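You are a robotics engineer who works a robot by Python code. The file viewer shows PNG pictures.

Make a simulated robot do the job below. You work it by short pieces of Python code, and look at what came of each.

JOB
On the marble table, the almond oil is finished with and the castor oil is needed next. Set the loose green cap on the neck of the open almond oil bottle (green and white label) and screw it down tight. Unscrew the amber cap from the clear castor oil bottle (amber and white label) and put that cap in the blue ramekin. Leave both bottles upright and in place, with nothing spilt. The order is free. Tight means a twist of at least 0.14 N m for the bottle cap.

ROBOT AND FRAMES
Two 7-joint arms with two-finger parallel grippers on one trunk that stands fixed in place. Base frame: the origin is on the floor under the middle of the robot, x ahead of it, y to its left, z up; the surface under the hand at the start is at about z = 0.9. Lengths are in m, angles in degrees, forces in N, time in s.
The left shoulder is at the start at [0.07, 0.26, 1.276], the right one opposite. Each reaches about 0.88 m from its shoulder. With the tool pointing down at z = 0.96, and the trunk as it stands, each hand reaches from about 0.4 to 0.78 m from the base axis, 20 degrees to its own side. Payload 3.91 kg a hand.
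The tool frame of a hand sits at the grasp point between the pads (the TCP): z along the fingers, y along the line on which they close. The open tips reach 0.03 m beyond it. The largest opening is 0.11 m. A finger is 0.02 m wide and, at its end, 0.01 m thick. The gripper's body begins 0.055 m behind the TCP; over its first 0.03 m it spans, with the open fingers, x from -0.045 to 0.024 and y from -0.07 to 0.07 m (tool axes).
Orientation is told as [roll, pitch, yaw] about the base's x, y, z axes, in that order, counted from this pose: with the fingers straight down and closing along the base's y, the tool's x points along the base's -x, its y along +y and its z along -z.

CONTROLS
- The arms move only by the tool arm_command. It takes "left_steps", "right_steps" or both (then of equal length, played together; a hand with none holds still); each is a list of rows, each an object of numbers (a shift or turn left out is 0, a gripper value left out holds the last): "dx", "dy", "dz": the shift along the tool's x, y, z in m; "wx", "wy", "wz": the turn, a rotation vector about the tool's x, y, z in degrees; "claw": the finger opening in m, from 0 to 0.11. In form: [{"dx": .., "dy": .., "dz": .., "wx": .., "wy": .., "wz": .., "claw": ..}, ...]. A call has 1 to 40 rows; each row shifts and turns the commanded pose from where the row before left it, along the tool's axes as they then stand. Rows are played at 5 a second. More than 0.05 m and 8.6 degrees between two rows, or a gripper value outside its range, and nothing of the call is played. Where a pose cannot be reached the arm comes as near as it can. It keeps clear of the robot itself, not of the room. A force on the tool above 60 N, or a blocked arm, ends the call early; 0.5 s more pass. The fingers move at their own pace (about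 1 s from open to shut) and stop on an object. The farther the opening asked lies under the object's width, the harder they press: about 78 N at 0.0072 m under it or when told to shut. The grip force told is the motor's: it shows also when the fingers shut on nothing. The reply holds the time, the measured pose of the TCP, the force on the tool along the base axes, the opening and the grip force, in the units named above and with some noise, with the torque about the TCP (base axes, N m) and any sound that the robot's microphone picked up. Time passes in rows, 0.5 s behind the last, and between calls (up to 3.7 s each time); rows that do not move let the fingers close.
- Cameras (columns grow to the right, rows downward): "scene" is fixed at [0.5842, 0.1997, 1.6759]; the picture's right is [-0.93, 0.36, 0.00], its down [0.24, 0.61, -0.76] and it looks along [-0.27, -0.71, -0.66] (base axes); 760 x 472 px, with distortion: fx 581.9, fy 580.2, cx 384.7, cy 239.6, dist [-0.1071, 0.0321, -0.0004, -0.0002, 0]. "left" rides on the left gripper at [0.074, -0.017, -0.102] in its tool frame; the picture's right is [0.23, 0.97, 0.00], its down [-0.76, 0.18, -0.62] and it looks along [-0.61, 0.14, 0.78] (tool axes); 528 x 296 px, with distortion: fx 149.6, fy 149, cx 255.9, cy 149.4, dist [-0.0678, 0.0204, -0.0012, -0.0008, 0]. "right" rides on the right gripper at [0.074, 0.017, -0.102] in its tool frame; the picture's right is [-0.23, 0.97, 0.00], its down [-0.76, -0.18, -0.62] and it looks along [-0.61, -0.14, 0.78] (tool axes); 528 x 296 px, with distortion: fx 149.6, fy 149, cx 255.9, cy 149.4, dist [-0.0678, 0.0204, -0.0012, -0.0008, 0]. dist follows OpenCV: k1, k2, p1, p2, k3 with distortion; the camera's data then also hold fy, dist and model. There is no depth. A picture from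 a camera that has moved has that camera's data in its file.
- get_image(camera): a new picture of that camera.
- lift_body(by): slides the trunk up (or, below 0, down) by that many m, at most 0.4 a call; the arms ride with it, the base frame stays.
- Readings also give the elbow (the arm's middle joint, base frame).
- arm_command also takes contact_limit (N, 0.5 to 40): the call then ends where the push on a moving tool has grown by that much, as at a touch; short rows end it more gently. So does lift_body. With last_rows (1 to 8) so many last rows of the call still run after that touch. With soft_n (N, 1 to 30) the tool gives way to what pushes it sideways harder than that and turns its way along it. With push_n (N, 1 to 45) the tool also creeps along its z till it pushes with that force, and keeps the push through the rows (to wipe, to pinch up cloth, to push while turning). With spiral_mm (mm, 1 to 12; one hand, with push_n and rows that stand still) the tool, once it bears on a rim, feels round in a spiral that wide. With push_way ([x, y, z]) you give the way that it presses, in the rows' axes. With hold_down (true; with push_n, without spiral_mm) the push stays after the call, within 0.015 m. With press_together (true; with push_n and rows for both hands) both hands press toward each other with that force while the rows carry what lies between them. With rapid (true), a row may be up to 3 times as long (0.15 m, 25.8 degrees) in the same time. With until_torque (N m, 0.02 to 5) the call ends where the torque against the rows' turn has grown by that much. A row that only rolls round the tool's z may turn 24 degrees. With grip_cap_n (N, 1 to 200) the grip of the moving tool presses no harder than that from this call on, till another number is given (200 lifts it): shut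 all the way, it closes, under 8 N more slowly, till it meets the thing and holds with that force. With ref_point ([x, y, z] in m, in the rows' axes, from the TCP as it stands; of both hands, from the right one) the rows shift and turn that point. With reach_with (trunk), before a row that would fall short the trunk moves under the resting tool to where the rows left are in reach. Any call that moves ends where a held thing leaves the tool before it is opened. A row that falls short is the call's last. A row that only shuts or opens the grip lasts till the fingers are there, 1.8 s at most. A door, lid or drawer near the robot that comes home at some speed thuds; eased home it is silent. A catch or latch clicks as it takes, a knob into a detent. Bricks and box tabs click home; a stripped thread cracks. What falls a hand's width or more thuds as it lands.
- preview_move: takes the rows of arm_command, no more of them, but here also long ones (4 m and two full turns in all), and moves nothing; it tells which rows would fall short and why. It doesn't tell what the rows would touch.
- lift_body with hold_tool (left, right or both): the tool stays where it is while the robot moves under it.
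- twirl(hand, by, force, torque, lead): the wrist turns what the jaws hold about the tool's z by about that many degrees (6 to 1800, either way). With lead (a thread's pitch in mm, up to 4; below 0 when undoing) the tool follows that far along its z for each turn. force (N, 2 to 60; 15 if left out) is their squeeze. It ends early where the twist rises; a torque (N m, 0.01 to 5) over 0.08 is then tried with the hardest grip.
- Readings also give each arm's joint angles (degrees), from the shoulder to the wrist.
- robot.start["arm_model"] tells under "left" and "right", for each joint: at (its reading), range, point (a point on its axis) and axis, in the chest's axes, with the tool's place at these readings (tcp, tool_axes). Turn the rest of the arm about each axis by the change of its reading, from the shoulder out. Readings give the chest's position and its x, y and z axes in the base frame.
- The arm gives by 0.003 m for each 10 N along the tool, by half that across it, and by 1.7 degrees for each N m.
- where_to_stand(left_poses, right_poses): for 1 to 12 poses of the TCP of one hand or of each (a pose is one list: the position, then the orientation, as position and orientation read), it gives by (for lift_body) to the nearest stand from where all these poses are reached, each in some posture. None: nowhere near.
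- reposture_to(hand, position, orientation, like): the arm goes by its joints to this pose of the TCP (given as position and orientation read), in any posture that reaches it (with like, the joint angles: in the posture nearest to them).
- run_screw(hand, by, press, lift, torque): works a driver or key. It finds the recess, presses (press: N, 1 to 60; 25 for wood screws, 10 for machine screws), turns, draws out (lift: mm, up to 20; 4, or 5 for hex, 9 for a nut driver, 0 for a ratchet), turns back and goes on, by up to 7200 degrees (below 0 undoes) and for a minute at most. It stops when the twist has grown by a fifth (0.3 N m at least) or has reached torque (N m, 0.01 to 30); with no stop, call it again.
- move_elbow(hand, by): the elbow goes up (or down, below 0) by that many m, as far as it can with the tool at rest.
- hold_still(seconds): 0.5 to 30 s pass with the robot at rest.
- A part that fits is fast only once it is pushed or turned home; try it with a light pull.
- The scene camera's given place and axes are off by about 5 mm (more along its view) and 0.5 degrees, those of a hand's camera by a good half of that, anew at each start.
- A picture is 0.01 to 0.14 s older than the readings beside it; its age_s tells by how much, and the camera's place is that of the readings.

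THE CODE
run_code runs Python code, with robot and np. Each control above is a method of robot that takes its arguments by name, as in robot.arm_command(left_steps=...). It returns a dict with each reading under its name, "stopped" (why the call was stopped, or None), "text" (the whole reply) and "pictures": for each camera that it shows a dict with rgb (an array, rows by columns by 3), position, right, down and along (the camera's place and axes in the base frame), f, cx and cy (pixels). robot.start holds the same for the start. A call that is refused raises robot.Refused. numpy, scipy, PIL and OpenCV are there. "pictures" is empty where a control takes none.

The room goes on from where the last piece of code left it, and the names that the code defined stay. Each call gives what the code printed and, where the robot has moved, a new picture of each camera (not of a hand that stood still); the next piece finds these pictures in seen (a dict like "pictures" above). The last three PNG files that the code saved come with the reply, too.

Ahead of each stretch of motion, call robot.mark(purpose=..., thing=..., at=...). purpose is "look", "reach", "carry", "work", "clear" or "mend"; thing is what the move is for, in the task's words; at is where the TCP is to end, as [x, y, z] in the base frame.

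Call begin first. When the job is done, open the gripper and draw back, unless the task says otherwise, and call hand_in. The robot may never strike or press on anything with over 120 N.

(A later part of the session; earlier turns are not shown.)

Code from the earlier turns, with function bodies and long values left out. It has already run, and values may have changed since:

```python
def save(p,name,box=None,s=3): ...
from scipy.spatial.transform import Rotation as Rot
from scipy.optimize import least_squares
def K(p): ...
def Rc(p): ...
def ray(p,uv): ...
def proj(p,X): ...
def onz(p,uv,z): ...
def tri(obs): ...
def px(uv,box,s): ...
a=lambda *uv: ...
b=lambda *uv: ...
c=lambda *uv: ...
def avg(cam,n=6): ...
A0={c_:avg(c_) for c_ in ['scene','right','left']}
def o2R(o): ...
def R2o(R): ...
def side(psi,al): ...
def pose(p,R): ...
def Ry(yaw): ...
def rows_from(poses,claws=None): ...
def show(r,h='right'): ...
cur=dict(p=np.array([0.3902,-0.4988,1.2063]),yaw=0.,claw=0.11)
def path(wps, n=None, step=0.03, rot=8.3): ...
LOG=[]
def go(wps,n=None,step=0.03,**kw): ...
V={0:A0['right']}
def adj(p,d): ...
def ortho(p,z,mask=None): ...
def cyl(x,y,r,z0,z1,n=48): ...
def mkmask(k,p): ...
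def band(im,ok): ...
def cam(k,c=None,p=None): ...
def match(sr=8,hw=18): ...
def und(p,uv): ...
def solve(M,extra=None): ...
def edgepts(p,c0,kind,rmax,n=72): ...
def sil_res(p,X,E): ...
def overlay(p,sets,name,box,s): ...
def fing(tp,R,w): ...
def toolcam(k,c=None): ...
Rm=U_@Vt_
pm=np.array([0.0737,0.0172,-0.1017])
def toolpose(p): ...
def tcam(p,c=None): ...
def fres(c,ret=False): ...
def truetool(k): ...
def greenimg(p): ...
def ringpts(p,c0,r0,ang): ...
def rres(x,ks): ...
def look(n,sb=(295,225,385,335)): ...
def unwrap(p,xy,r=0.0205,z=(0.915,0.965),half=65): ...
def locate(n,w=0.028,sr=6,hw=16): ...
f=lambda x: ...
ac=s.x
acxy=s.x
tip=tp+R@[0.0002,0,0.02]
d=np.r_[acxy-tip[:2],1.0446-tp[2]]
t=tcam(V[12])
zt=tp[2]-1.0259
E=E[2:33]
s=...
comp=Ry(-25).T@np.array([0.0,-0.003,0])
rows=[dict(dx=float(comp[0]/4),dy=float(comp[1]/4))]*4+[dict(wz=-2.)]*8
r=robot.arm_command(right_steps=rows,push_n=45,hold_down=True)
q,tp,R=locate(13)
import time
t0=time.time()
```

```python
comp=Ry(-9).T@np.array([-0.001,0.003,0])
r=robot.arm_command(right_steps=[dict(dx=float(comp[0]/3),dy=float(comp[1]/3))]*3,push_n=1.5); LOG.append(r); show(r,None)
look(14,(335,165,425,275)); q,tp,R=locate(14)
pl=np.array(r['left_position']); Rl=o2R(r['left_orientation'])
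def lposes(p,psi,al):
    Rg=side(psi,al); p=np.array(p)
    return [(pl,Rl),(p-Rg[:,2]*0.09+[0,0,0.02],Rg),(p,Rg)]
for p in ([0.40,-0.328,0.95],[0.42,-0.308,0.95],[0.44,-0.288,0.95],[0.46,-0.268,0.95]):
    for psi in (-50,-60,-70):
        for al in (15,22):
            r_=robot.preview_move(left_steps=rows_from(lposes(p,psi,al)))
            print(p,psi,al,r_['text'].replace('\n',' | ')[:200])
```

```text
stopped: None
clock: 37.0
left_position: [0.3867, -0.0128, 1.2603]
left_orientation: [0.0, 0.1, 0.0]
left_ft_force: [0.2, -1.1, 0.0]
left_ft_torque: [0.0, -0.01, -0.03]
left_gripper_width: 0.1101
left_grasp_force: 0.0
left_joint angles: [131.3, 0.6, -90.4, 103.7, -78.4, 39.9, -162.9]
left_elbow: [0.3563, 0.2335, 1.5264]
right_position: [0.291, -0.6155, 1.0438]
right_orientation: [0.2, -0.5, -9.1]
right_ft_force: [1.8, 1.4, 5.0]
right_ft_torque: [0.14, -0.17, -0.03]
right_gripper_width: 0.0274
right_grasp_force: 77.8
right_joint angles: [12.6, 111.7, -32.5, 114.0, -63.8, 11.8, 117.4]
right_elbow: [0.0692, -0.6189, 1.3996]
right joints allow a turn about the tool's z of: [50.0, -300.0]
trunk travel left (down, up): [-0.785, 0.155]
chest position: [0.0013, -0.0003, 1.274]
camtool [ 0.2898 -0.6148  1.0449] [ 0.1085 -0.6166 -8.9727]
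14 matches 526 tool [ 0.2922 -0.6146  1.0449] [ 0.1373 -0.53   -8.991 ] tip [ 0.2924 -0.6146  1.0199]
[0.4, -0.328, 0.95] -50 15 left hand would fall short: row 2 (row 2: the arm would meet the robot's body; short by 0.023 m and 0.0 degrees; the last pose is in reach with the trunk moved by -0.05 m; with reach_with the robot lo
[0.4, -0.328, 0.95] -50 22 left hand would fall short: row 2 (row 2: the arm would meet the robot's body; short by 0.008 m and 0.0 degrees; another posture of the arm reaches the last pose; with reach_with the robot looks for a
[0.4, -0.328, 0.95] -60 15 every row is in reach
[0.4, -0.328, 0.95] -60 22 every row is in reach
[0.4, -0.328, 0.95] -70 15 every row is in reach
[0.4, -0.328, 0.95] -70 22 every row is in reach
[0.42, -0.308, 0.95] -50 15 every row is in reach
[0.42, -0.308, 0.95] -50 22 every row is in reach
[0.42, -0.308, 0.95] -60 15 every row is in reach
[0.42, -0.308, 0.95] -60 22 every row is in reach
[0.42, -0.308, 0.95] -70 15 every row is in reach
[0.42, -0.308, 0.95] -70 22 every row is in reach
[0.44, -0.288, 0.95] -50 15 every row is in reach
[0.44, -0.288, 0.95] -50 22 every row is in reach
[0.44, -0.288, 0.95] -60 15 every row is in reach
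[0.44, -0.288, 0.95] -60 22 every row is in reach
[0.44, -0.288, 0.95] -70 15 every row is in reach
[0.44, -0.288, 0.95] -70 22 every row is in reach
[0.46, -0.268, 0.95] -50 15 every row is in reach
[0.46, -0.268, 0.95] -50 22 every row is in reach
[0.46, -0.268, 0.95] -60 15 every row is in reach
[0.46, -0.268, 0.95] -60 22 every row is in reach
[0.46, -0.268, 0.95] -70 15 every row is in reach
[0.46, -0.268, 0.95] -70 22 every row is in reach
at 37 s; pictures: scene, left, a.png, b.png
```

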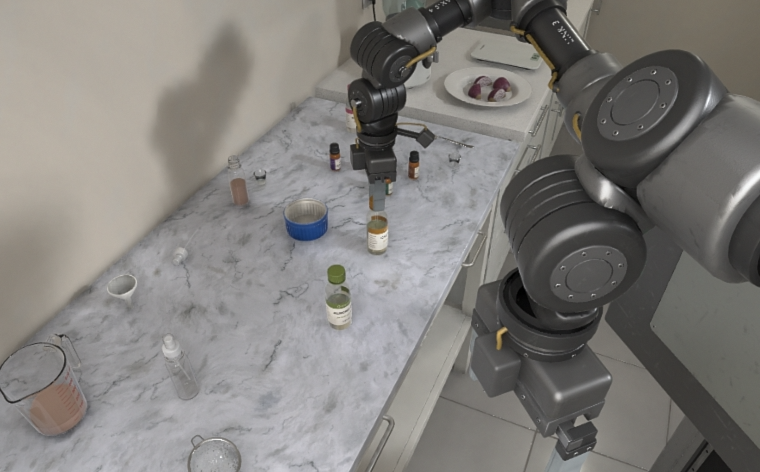

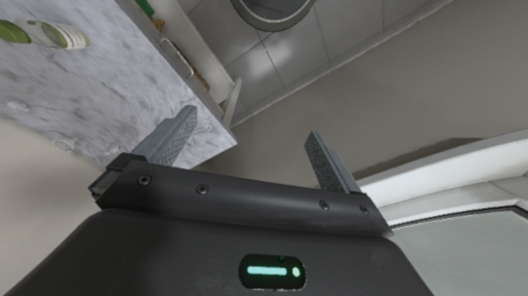

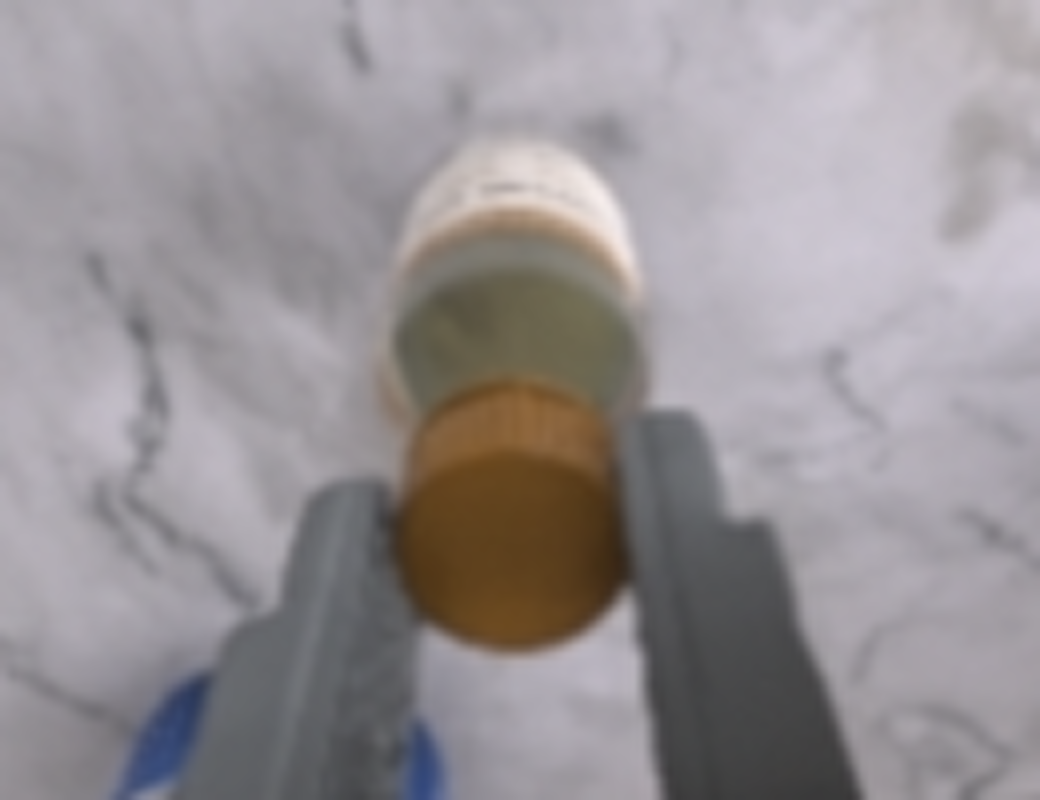

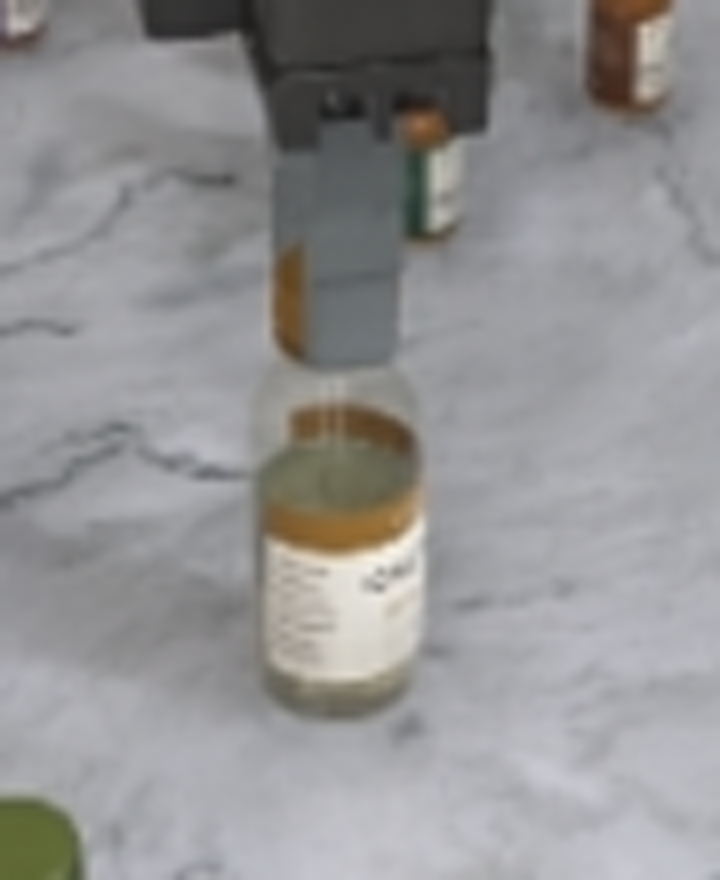

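```python
from scipy.interpolate import PchipInterpolator
from scipy.spatial.transform import Slerp
cur.update(p=np.array([0.2912,-0.6149,1.0428]),yaw=-9.,claw=0.)
B=np.array([0.403,-0.326]); Rg=side(-65,18); G=np.r_[B,0.955]; YM=40
N=18
def bez(P,s):
    P=[np.array(p,float) for p in P]
    while len(P)>1: P=[(1-s)*u+s*v for u,v in zip(P[:-1],P[1:])]
    return P[0]
ease=lambda s:0.5*s+0.5*(3*s*s-2*s**3)
pre=G-Rg[:,2]*0.06
sl=Slerp([0,1],Rot.from_matrix([Rl,Rg]))
LP=[(bez([pl,[0.37,-0.10,1.12],pre-Rg[:,2]*0.09,pre],ease(i/N)),sl(min(1,i/17)).as_matrix()) for i in range(N+1)]
RPs=[]
for i in range(N+1):
    s_=ease(max(0,i-1.5)/(N-1.5))
    xy=bez([cur['p'][:2],[0.305,-0.43],B],s_); z=np.interp(i,[0,1,2,5,N-4,N],[1.0428,1.051,1.057,1.062,1.060,1.055])
    RPs.append((np.r_[xy,z],Ry(-9+(YM+9)*s_)))
def box(x,y,z,n=5): return np.array([[a_,b_,c_] for a_ in np.linspace(*x,n) for b_ in np.linspace(*y,2*n) for c_ in np.linspace(*z,n)])
hand=lambda sg:np.vstack([box((-.045,.024),(-.07,.07),(-.085,-.055)),box((-.05,.04),(-.06,.06),(-.2,-.085)),box((.06,.112),(sg*0.0,sg*.04),(-.145,-.09)),box((-.01,.01),(-.06,.06),(-.055,.03))])
from scipy.spatial.distance import cdist
for (p1,R1),(p2,R2) in list(zip(LP,RPs))+[((G,Rg),RPs[-1]),((G,Rg),(RPs[-1][0],Ry(YM+60)))]:
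    A_=p1+hand(-1)@R1.T; B_=p2+hand(1)[:750]@R2.T
    print(p1,p2,'hands',round(cdist(A_,B_).min(),3),'lowest',round(A_[:,2].min(),3),'almond',round(np.linalg.norm(p2[:2]-[0.418,-0.458]),3))
lrows=rows_from(LP,np.linspace(0.11,0.075,N+1)); rrows=rows_from(RPs)
print(max(np.linalg.norm([w['wx'],w['wy'],w['wz']]) for w in lrows))
print(robot.preview_move(left_steps=lrows+[dict(dz=0.02)]*3+[dict(claw=0.04)]*6,right_steps=rrows+[dict()]*3+[dict(wz=-10.)]*6)['text'])
```

```text
[ 0.3867 -0.0128  1.2603] [ 0.2912 -0.6149  1.0428] hands 0.482 lowest 1.23 almond 0.202
[ 0.3851 -0.0213  1.2468] [ 0.2912 -0.6149  1.051 ] hands 0.475 lowest 1.212 almond 0.202
[ 0.3829 -0.032   1.2301] [ 0.2917 -0.6088  1.057 ] hands 0.455 lowest 1.191 almond 0.197
[ 0.3803 -0.0447  1.2107] [ 0.2931 -0.594   1.0587] hands 0.424 lowest 1.169 almond 0.185
[ 0.3774 -0.0591  1.1893] [ 0.2951 -0.5764  1.0603] hands 0.389 lowest 1.144 almond 0.171
[ 0.3742 -0.075   1.1666] [ 0.298  -0.5564  1.062 ] hands 0.351 lowest 1.119 almond 0.155
[ 0.371  -0.0921  1.1431] [ 0.3018 -0.5349  1.0618] hands 0.312 lowest 1.094 almond 0.139
[ 0.3679 -0.11    1.1196] [ 0.3068 -0.5124  1.0616] hands 0.273 lowest 1.07 almond 0.124
[ 0.3651 -0.1285  1.0966] [ 0.3128 -0.4896  1.0613] hands 0.235 lowest 1.047 almond 0.11
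[ 0.363  -0.1472  1.0747] [ 0.32   -0.4669  1.0611] hands 0.2 lowest 1.026 almond 0.098
[ 0.3615 -0.1657  1.0545] [ 0.3282 -0.4448  1.0609] hands 0.171 lowest 1.008 almond 0.091
[ 0.361  -0.1837  1.0363] [ 0.3373 -0.4237  1.0607] hands 0.148 lowest 0.992 almond 0.088
[ 0.3615 -0.201   1.0204] [ 0.3472 -0.404   1.0604] hands 0.129 lowest 0.979 almond 0.089
[ 0.363  -0.2173  1.0069] [ 0.3575 -0.3859  1.0602] hands 0.103 lowest 0.969 almond 0.094
[ 0.3654 -0.2321  0.996 ] [ 0.368  -0.3697  1.06  ] hands 0.082 lowest 0.962 almond 0.102
[ 0.3685 -0.2455  0.9874] [ 0.3782 -0.3554  1.0588] hands 0.064 lowest 0.958 almond 0.11
[ 0.372  -0.2571  0.981 ] [ 0.3877 -0.3433  1.0575] hands 0.051 lowest 0.954 almond 0.119
[ 0.3756 -0.2667  0.9765] [ 0.3961 -0.3335  1.0562] hands 0.042 lowest 0.951 almond 0.126
[ 0.3789 -0.2743  0.9735] [ 0.403 -0.326  1.055] hands 0.029 lowest 0.948 almond 0.133
[ 0.403 -0.326  0.955] [ 0.403 -0.326  1.055] hands 0.012 lowest 0.929 almond 0.133
[ 0.403 -0.326  0.955] [ 0.403 -0.326  1.055] hands 0.021 lowest 0.929 almond 0.133
7.554971116007791
every row is in reach
at 37 s; pictures: scene
```

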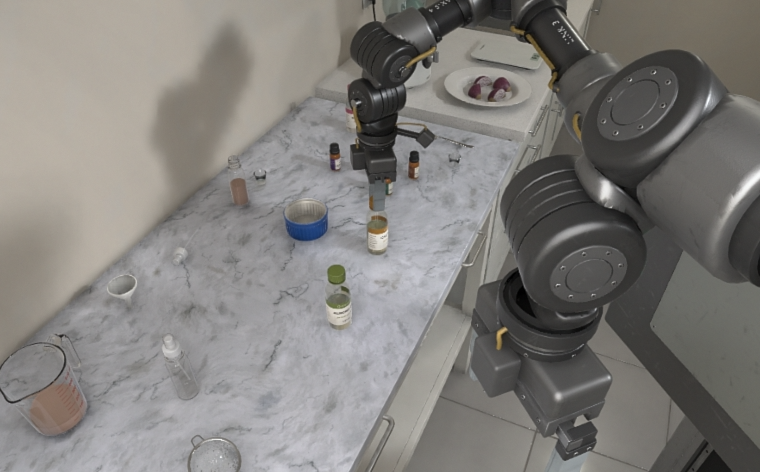

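```python
Rg=side(-65,16); G=np.r_[B,0.949]; YM=70; pre=G-Rg[:,2]*0.06
sl=Slerp([0,1],Rot.from_matrix([Rl,Rg]))
LP=[(bez([pl,[0.37,-0.10,1.12],pre-Rg[:,2]*0.09,pre],ease(i/N)),sl(min(1,i/17)).as_matrix()) for i in range(N+1)]
RPs=[(RPs[i][0],Ry(-9+(YM+9)*ease(max(0,i-1.5)/(N-1.5)))) for i in range(N+1)]
print([round(cdist(p1+hand(-1)@R1.T,p2+hand(1)[:750]@R2.T).min(),3) for (p1,R1),(p2,R2) in list(zip(LP,RPs))[-3:]+[((G,Rg),(RPs[-1][0],Ry(YM+y))) for y in (0,30,60)]])
lrows=rows_from(LP,np.linspace(0.11,0.075,N+1)); rrows=rows_from(RPs)
pv=robot.preview_move(left_steps=lrows+[dict(dz=0.02)]*3+[dict(claw=0.04)]*6,right_steps=rrows+[dict()]*3+[dict(wz=-10.)]*6)['text']; print(pv)
assert 'every row' in pv
robot.mark(purpose='carry',thing='castor oil bottle to the left hand, to be held while its cap is loosened',at=[0.403,-0.326,1.055])
r=robot.arm_command(left_steps=lrows,right_steps=rrows); LOG.append(r); show(r,None)
cur.update(p=RPs[-1][0].copy(),yaw=float(YM))
look(15,(310,250,470,420)); q,tp,R=locate(15)
V['l15']=avg('left',4); save(V['l15'],'c.png',(170,30,350,190),6)
```

```text
[np.float64(0.059), np.float64(0.05), np.float64(0.038), np.float64(0.025), np.float64(0.03), np.float64(0.027)]
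every row is in reach
stopped: None
clock: 41.3
left_position: [0.3781, -0.2738, 0.9655]
left_orientation: [0.1, 73.9, 115.1]
left_ft_force: [-0.8, 0.2, 0.1]
left_ft_torque: [0.01, 0.0, 0.03]
left_gripper_width: 0.0739
left_grasp_force: 0.0
left_joint angles: [47.0, -4.8, -98.6, 96.3, 14.9, -40.0, -133.1]
left_elbow: [0.3401, 0.2012, 1.0173]
right_position: [0.4018, -0.3265, 1.0543]
right_orientation: [-0.5, -0.1, 69.8]
right_ft_force: [0.2, -0.2, -1.0]
right_ft_torque: [-0.01, 0.05, 0.01]
right_gripper_width: 0.0274
right_grasp_force: 77.5
right_joint angles: [-47.0, 139.8, 33.7, 133.0, -51.3, 7.1, 99.5]
right_elbow: [0.3101, -0.492, 1.4634]
left joints allow a turn about the tool's z of: [80.0, -80.0]
right joints allow a turn about the tool's z of: [70.0, -270.0]
trunk travel left (down, up): [-0.785, 0.155]
chest position: [0.0002, -0.0004, 1.2771]
camtool [ 0.4011 -0.324   1.0536] [-0.4348 -0.1613 69.8493]
15 matches 585 tool [ 0.4006 -0.3259  1.0549] [-0.4824 -0.0023 69.9445] tip [ 0.4008 -0.326   1.0299]
at 41 s; pictures: scene, right, left, a.png, b.png, c.png
```

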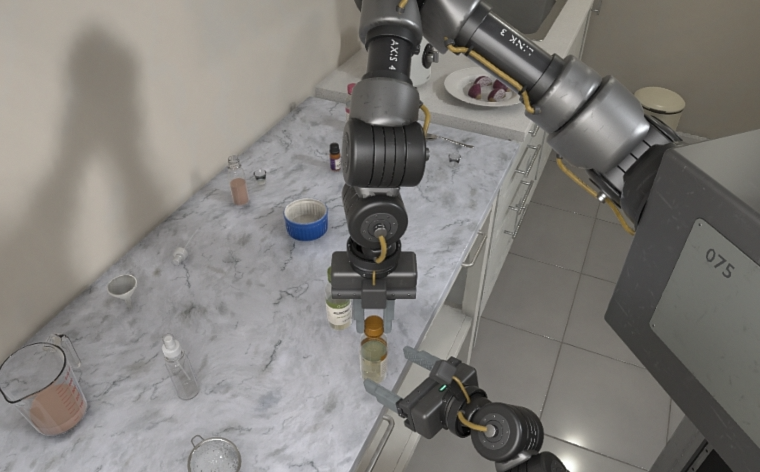

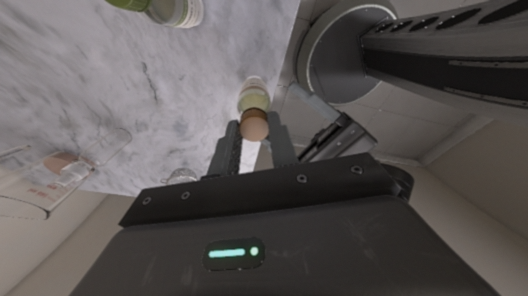

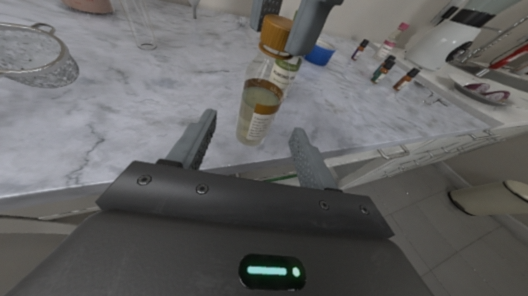

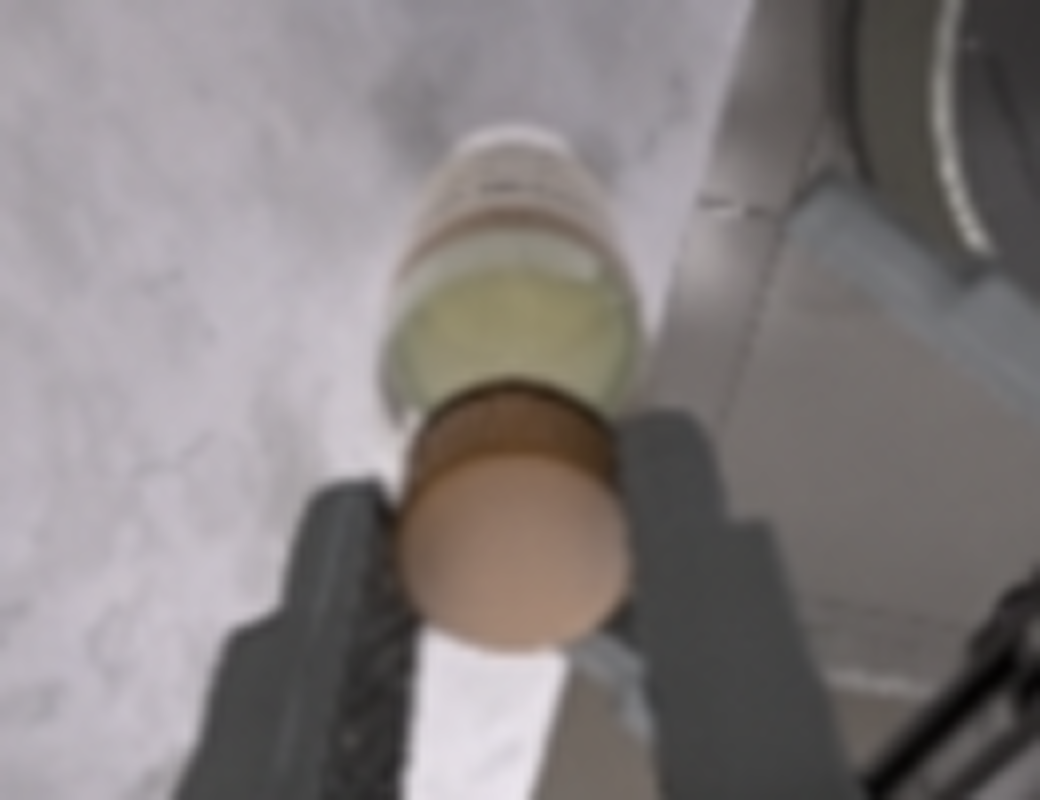

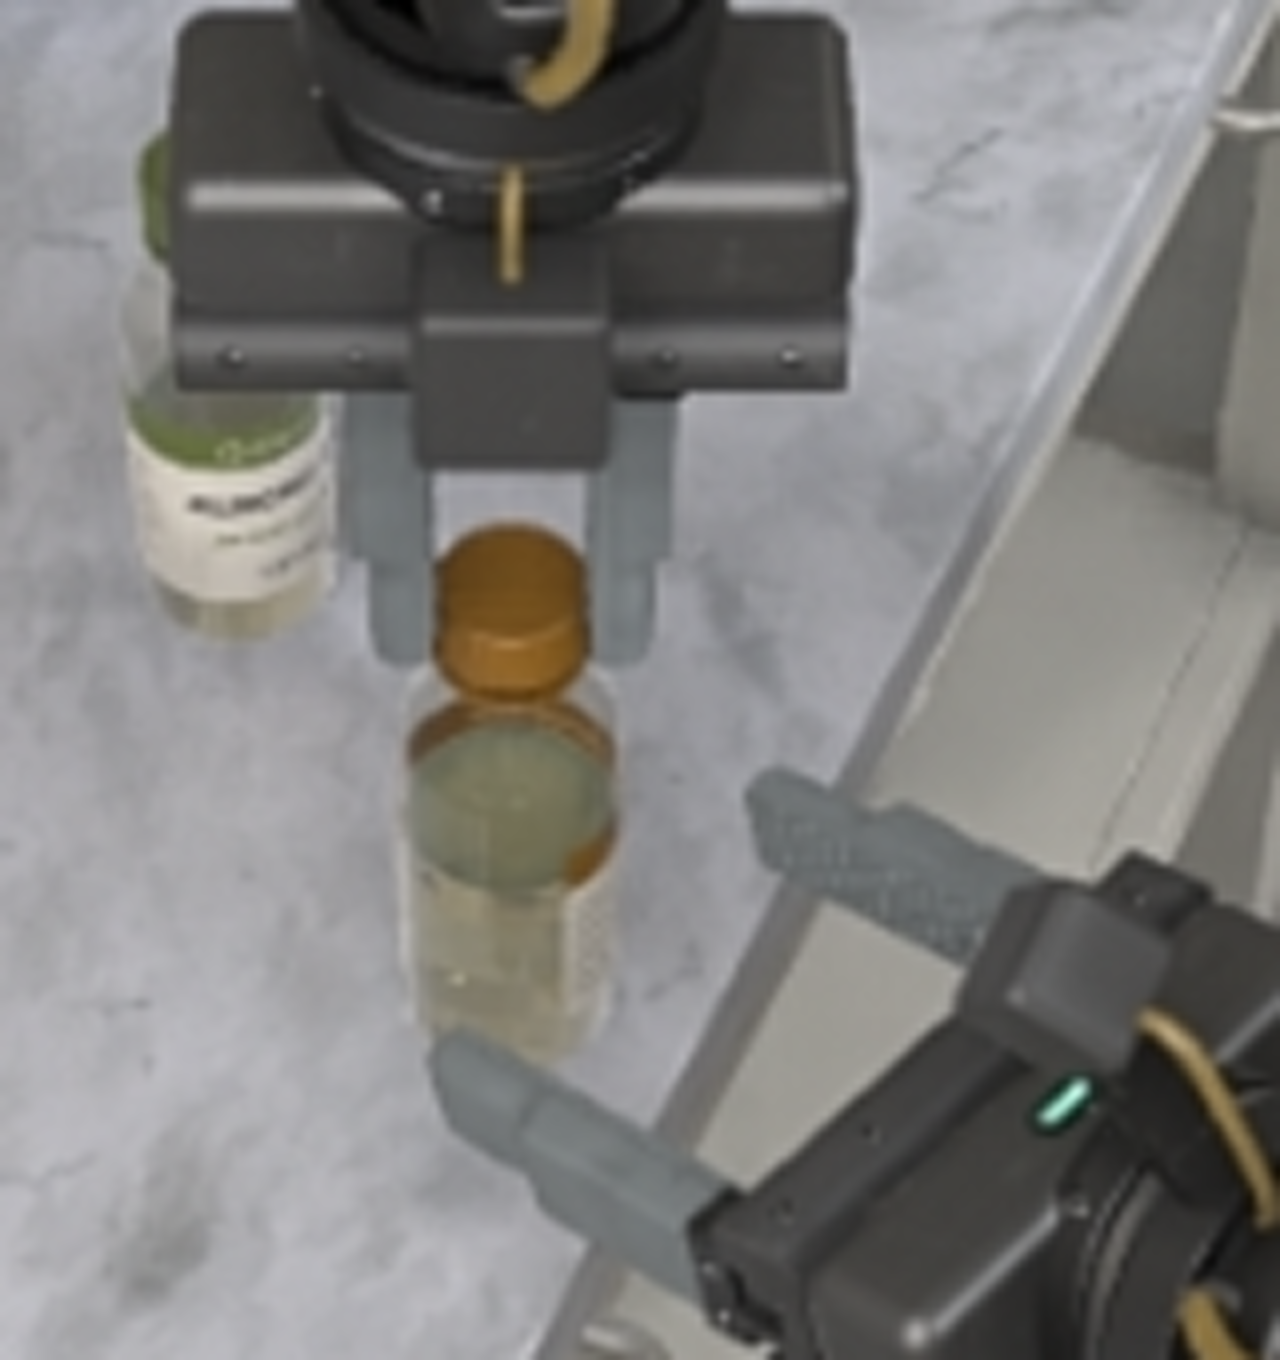

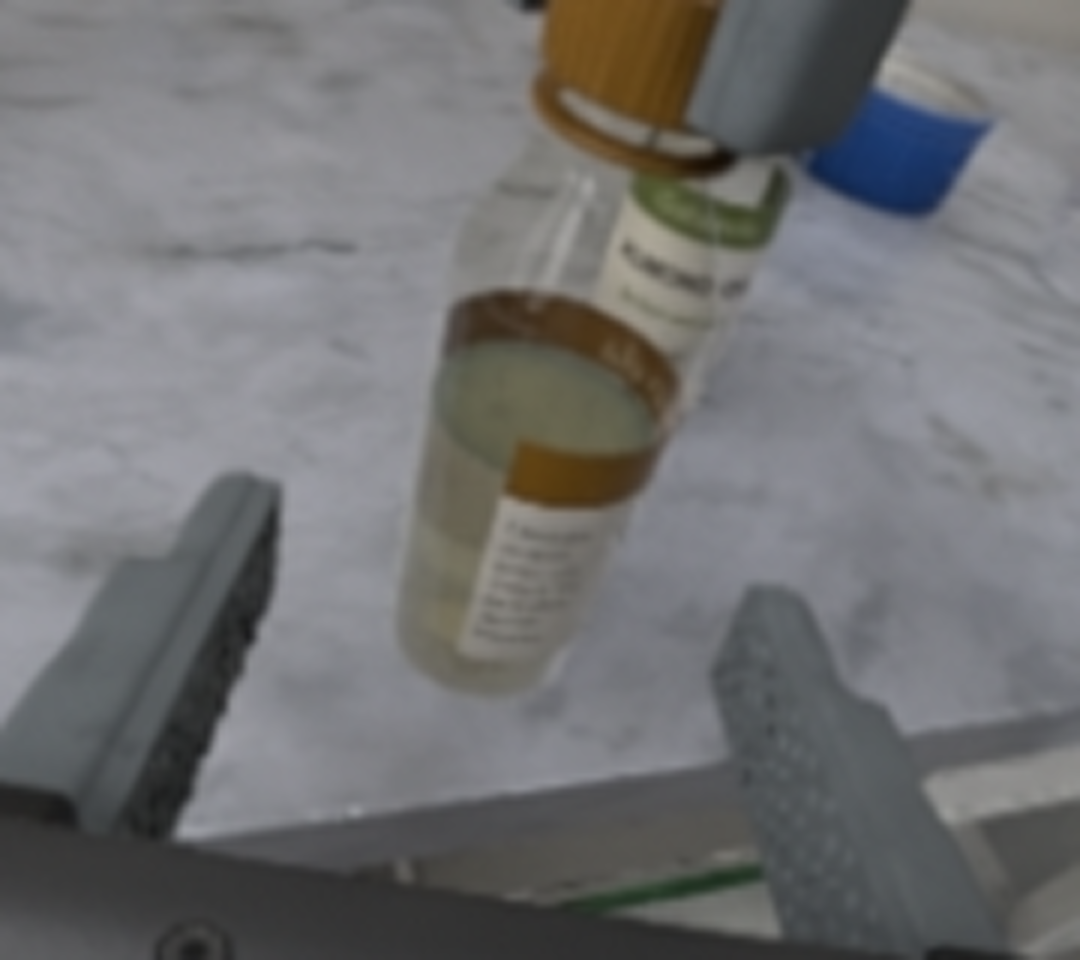

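```python
def lcam(p,d=np.zeros(6)):
    q=dict(p); q['position']=pm*[1,-1,1]; q['right']=Rm[0]*[-1,1,-1]; q['down']=Rm[1]*[1,-1,1]; q['along']=Rm[2]*[1,-1,1]; return adj(q,d)
FL=[(-1,1,(281,486)),(-1,-1,(274,572)),(1,1,(749,586)),(1,-1,(711,668))]
s=least_squares(lambda x:np.r_[np.concatenate([proj(lcam(V['l15'],x),[sx*0.0094,sy*0.038,0.0297])[0]-px(uv,(170,30),6) for sy,sx,uv in FL])/0.5,x[:3]/0.002,x[3:]/0.005],np.zeros(6),x_scale=1e-3); hl=s.x; print(hl,s.fun)
lc=lcam(V['l15'],hl)
up=Rg.T@[0,0,1]; e1=np.array([0,1.,0]); e2=np.cross(up,e1)
def lcyl(y,z,r,hs): 
    t=np.linspace(0,2*np.pi,48,endpoint=False)
    return np.vstack([np.array([0,y,z])+h*up+r*(np.outer(np.cos(t),e1)+np.outer(np.sin(t),e2)) for h in hs])
EE=np.array([px(uv,(170,30),6) for uv in [(443,335),(432,400),(412,520),(399,600),(678,405),(650,470),(620,540),(585,615)]])
s=least_squares(lambda x:sil_res(lc,lcyl(x[0],0.06,x[1],(-0.04,0.04)),EE),[0.0001,0.021],x_scale=1e-3); print(s.x,s.fun); ly=s.x[0]
overlay(lc,[lcyl(s.x[0],0.06,s.x[1],(-0.035,0,0.03)),lcyl(s.x[0],0.06,0.0125,(0.069,))],'a.png',(170,30,350,190),6)
bp=tp+R@[0.001,0,0.106]; print('by poses',Rg.T@(bp-np.array(r['left_position'])))
```

```text
[ 0.0011  0.      0.0023 -0.0016  0.0006 -0.0044] [ 0.9305 -2.2111  0.3604  3.7383 -0.2324 -1.9654 -1.0593  0.6661  0.543   0.0045  1.146  -0.329   0.1218 -0.8758]
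[0.0017 0.02  ] [ 0.189   0.1069 -0.0951 -0.2845  0.0286  0.063   0.1236 -0.2483]
by poses [0.     0.0017 0.0604]
at 41 s; pictures: a.png
```

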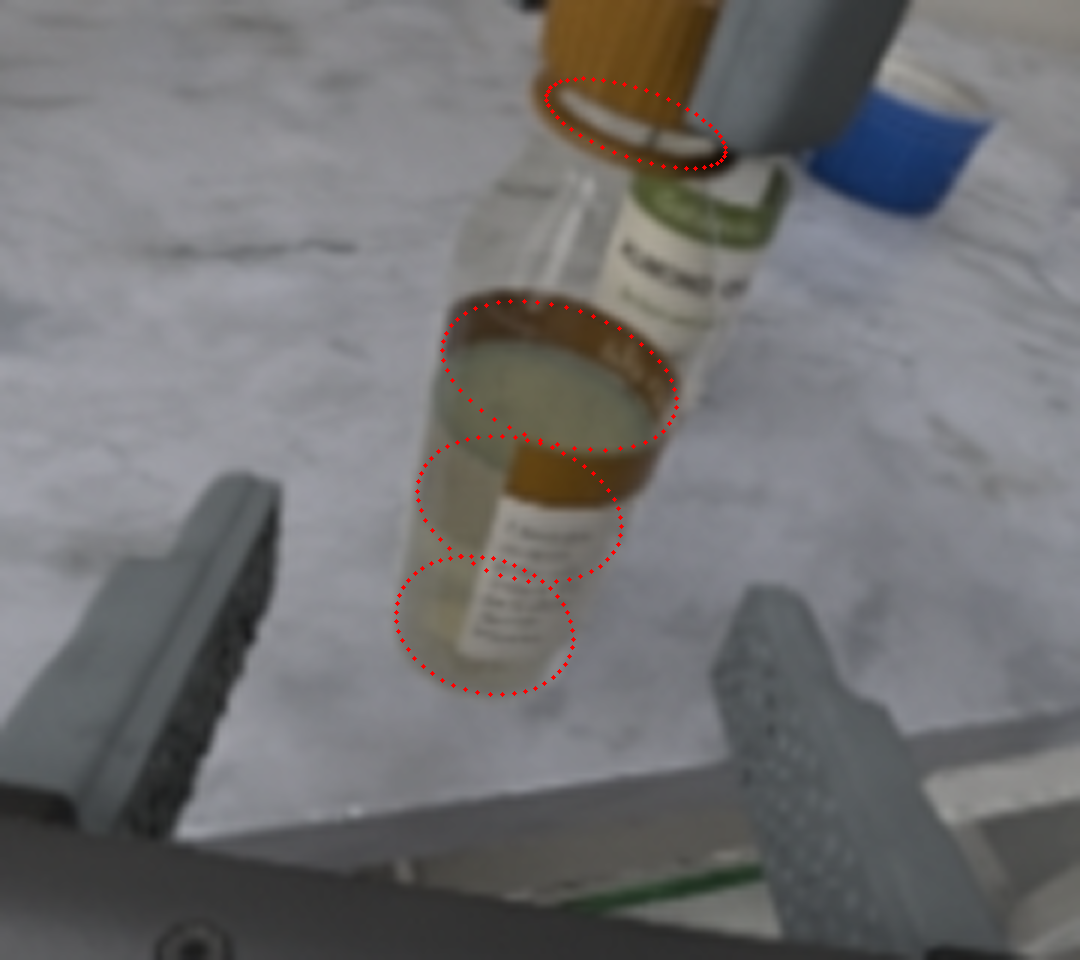

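```python
robot.mark(purpose='reach',thing='body of the castor oil bottle',at=[0.401,-0.325,0.95])
rows=[dict(dz=0.014,dy=0.0008,claw=0.07),dict(dz=0.018,dy=0.0007,claw=0.064),dict(dz=0.016,claw=0.058),dict(dz=0.009,claw=0.052),dict(claw=0.0),dict(claw=0.0)]
r=robot.arm_command(left_steps=rows,grip_cap_n=55); LOG.append(r); show(r,None)
look(16,(310,280,450,420))
V['l16']=avg('left',4); save(V['l16'],'c.png',(170,10,350,190),5)
```

```text
stopped: None
clock: 43.4
left_position: [0.3999, -0.3257, 0.9473]
left_orientation: [0.5, 73.8, 115.6]
left_ft_force: [1.7, -0.4, 0.8]
left_mean force: [1.16, -0.27, 0.15]
left_ft_torque: [-0.01, 0.06, -0.02]
left_gripper_width: 0.0411
left_grasp_force: 51.3
left_joint angles: [46.8, -12.3, -97.3, 81.8, 11.6, -33.3, -129.9]
left_elbow: [0.3334, 0.1485, 1.0222]
right_position: [0.4017, -0.3267, 1.0539]
right_orientation: [-0.4, -0.1, 69.8]
right_ft_force: [-0.6, 0.5, -1.4]
right_mean force: [-1.0, 0.44, -0.77]
right_ft_torque: [0.0, 0.05, 0.02]
right_gripper_width: 0.0274
right_grasp_force: 78.6
right_joint angles: [-47.1, 139.8, 33.7, 133.0, -51.3, 7.2, 99.5]
right_elbow: [0.3101, -0.492, 1.4634]
left joints allow a turn about the tool's z of: [80.0, -40.0]
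trunk travel left (down, up): [-0.785, 0.155]
chest position: [0.0006, -0.0003, 1.2771]
camtool [ 0.4009 -0.3242  1.0532] [-0.3321 -0.1109 69.8215]
at 43 s; pictures: scene, left, a.png, b.png, c.png
```

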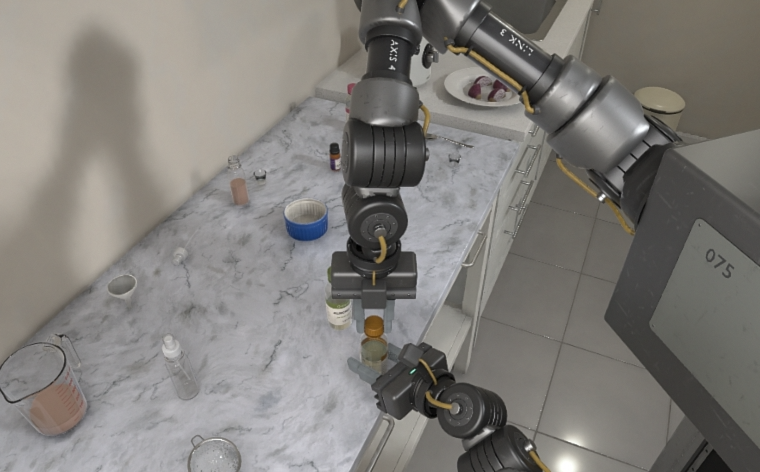

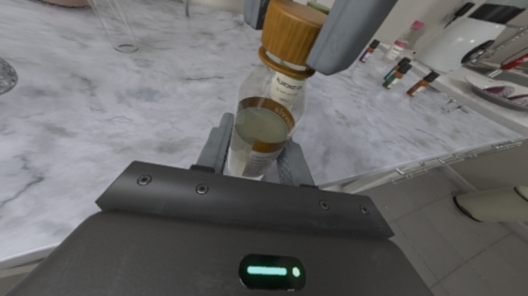

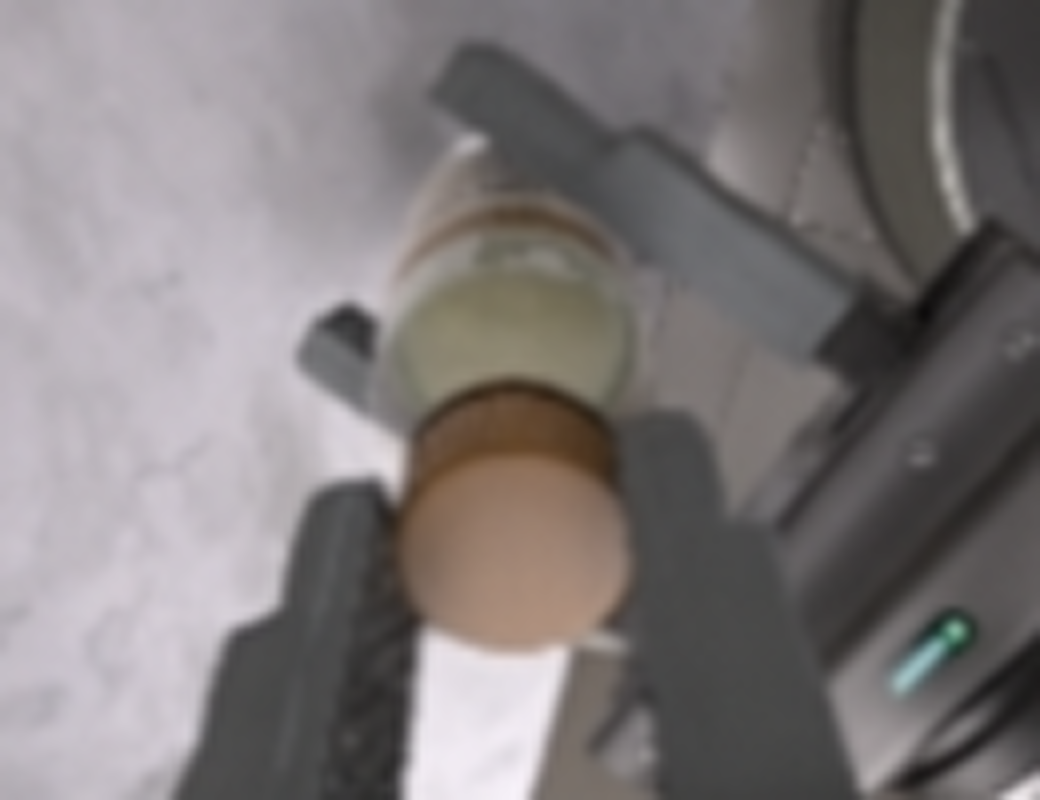

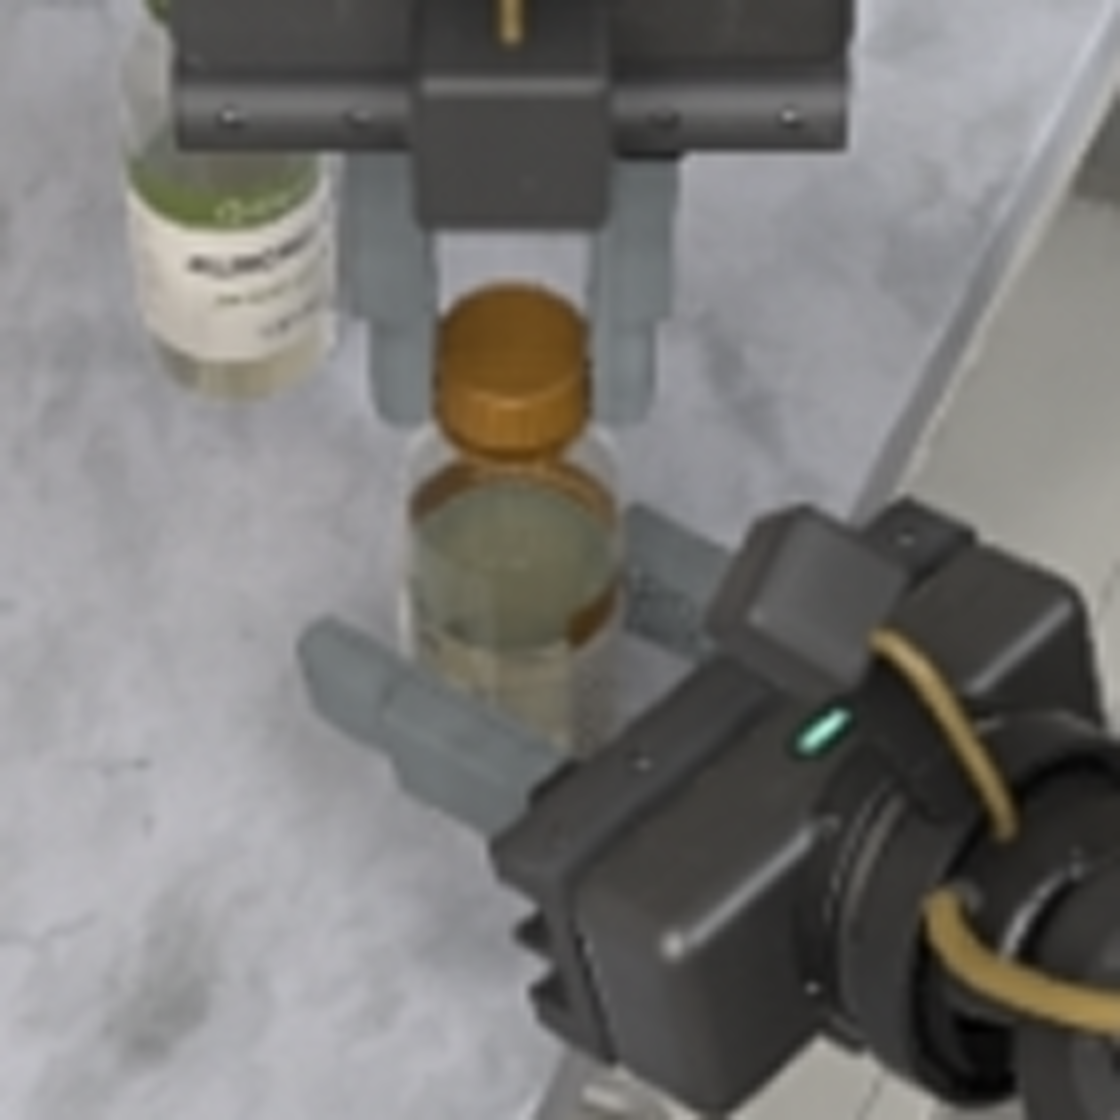

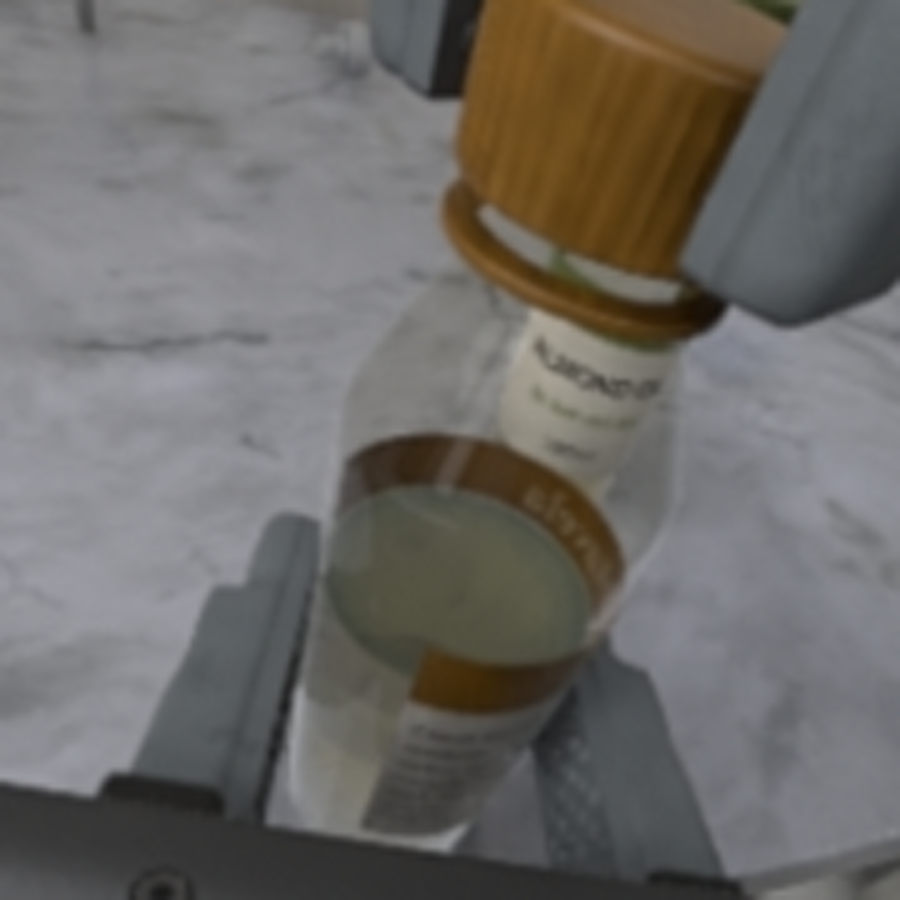

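```python
robot.mark(purpose='work',thing='loosen the amber cap of the castor oil bottle',at=[0.402,-0.326,1.055])
r=robot.arm_command(right_steps=[dict(wz=-w,dz=-0.003*w/360) for w in (3.,4.,5.,6.,8.,10.,12.,12.)],ref_point=[0.0007,0,0.025]); LOG.append(r); show(r,None)
cur['yaw']+=60
look(17,(310,280,450,420))
V['l17']=avg('left',4); save(V['l17'],'c.png',(170,10,350,190),5)
```

```text
stopped: None
clock: 45.4
left_position: [0.4, -0.3262, 0.9474]
left_orientation: [0.5, 73.6, 115.4]
left_ft_force: [1.3, -1.2, 2.0]
left_ft_torque: [0.12, 0.1, 0.05]
left_gripper_width: 0.0408
left_grasp_force: 51.2
left_joint angles: [46.9, -12.3, -97.1, 81.9, 11.3, -33.6, -129.7]
left_elbow: [0.3323, 0.148, 1.0242]
right_position: [0.3992, -0.327, 1.0553]
right_orientation: [0.1, 0.2, 129.9]
right_ft_force: [-1.7, 1.2, -3.1]
right_ft_torque: [-0.03, 0.05, 0.02]
right_gripper_width: 0.0274
right_grasp_force: 78.1
right_joint angles: [-46.9, 139.7, 33.8, 132.9, -51.5, 7.7, 39.3]
right_elbow: [0.3063, -0.4911, 1.4594]
right joints allow a turn about the tool's z of: [130.0, -210.0]
trunk travel left (down, up): [-0.785, 0.155]
chest position: [0.0011, -0.0004, 1.2745]
camtool [ 0.4016 -0.3257  1.054 ] [ -0.0088   0.1423 130.0046]
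at 45 s; pictures: scene, right, a.png, b.png, c.png
```

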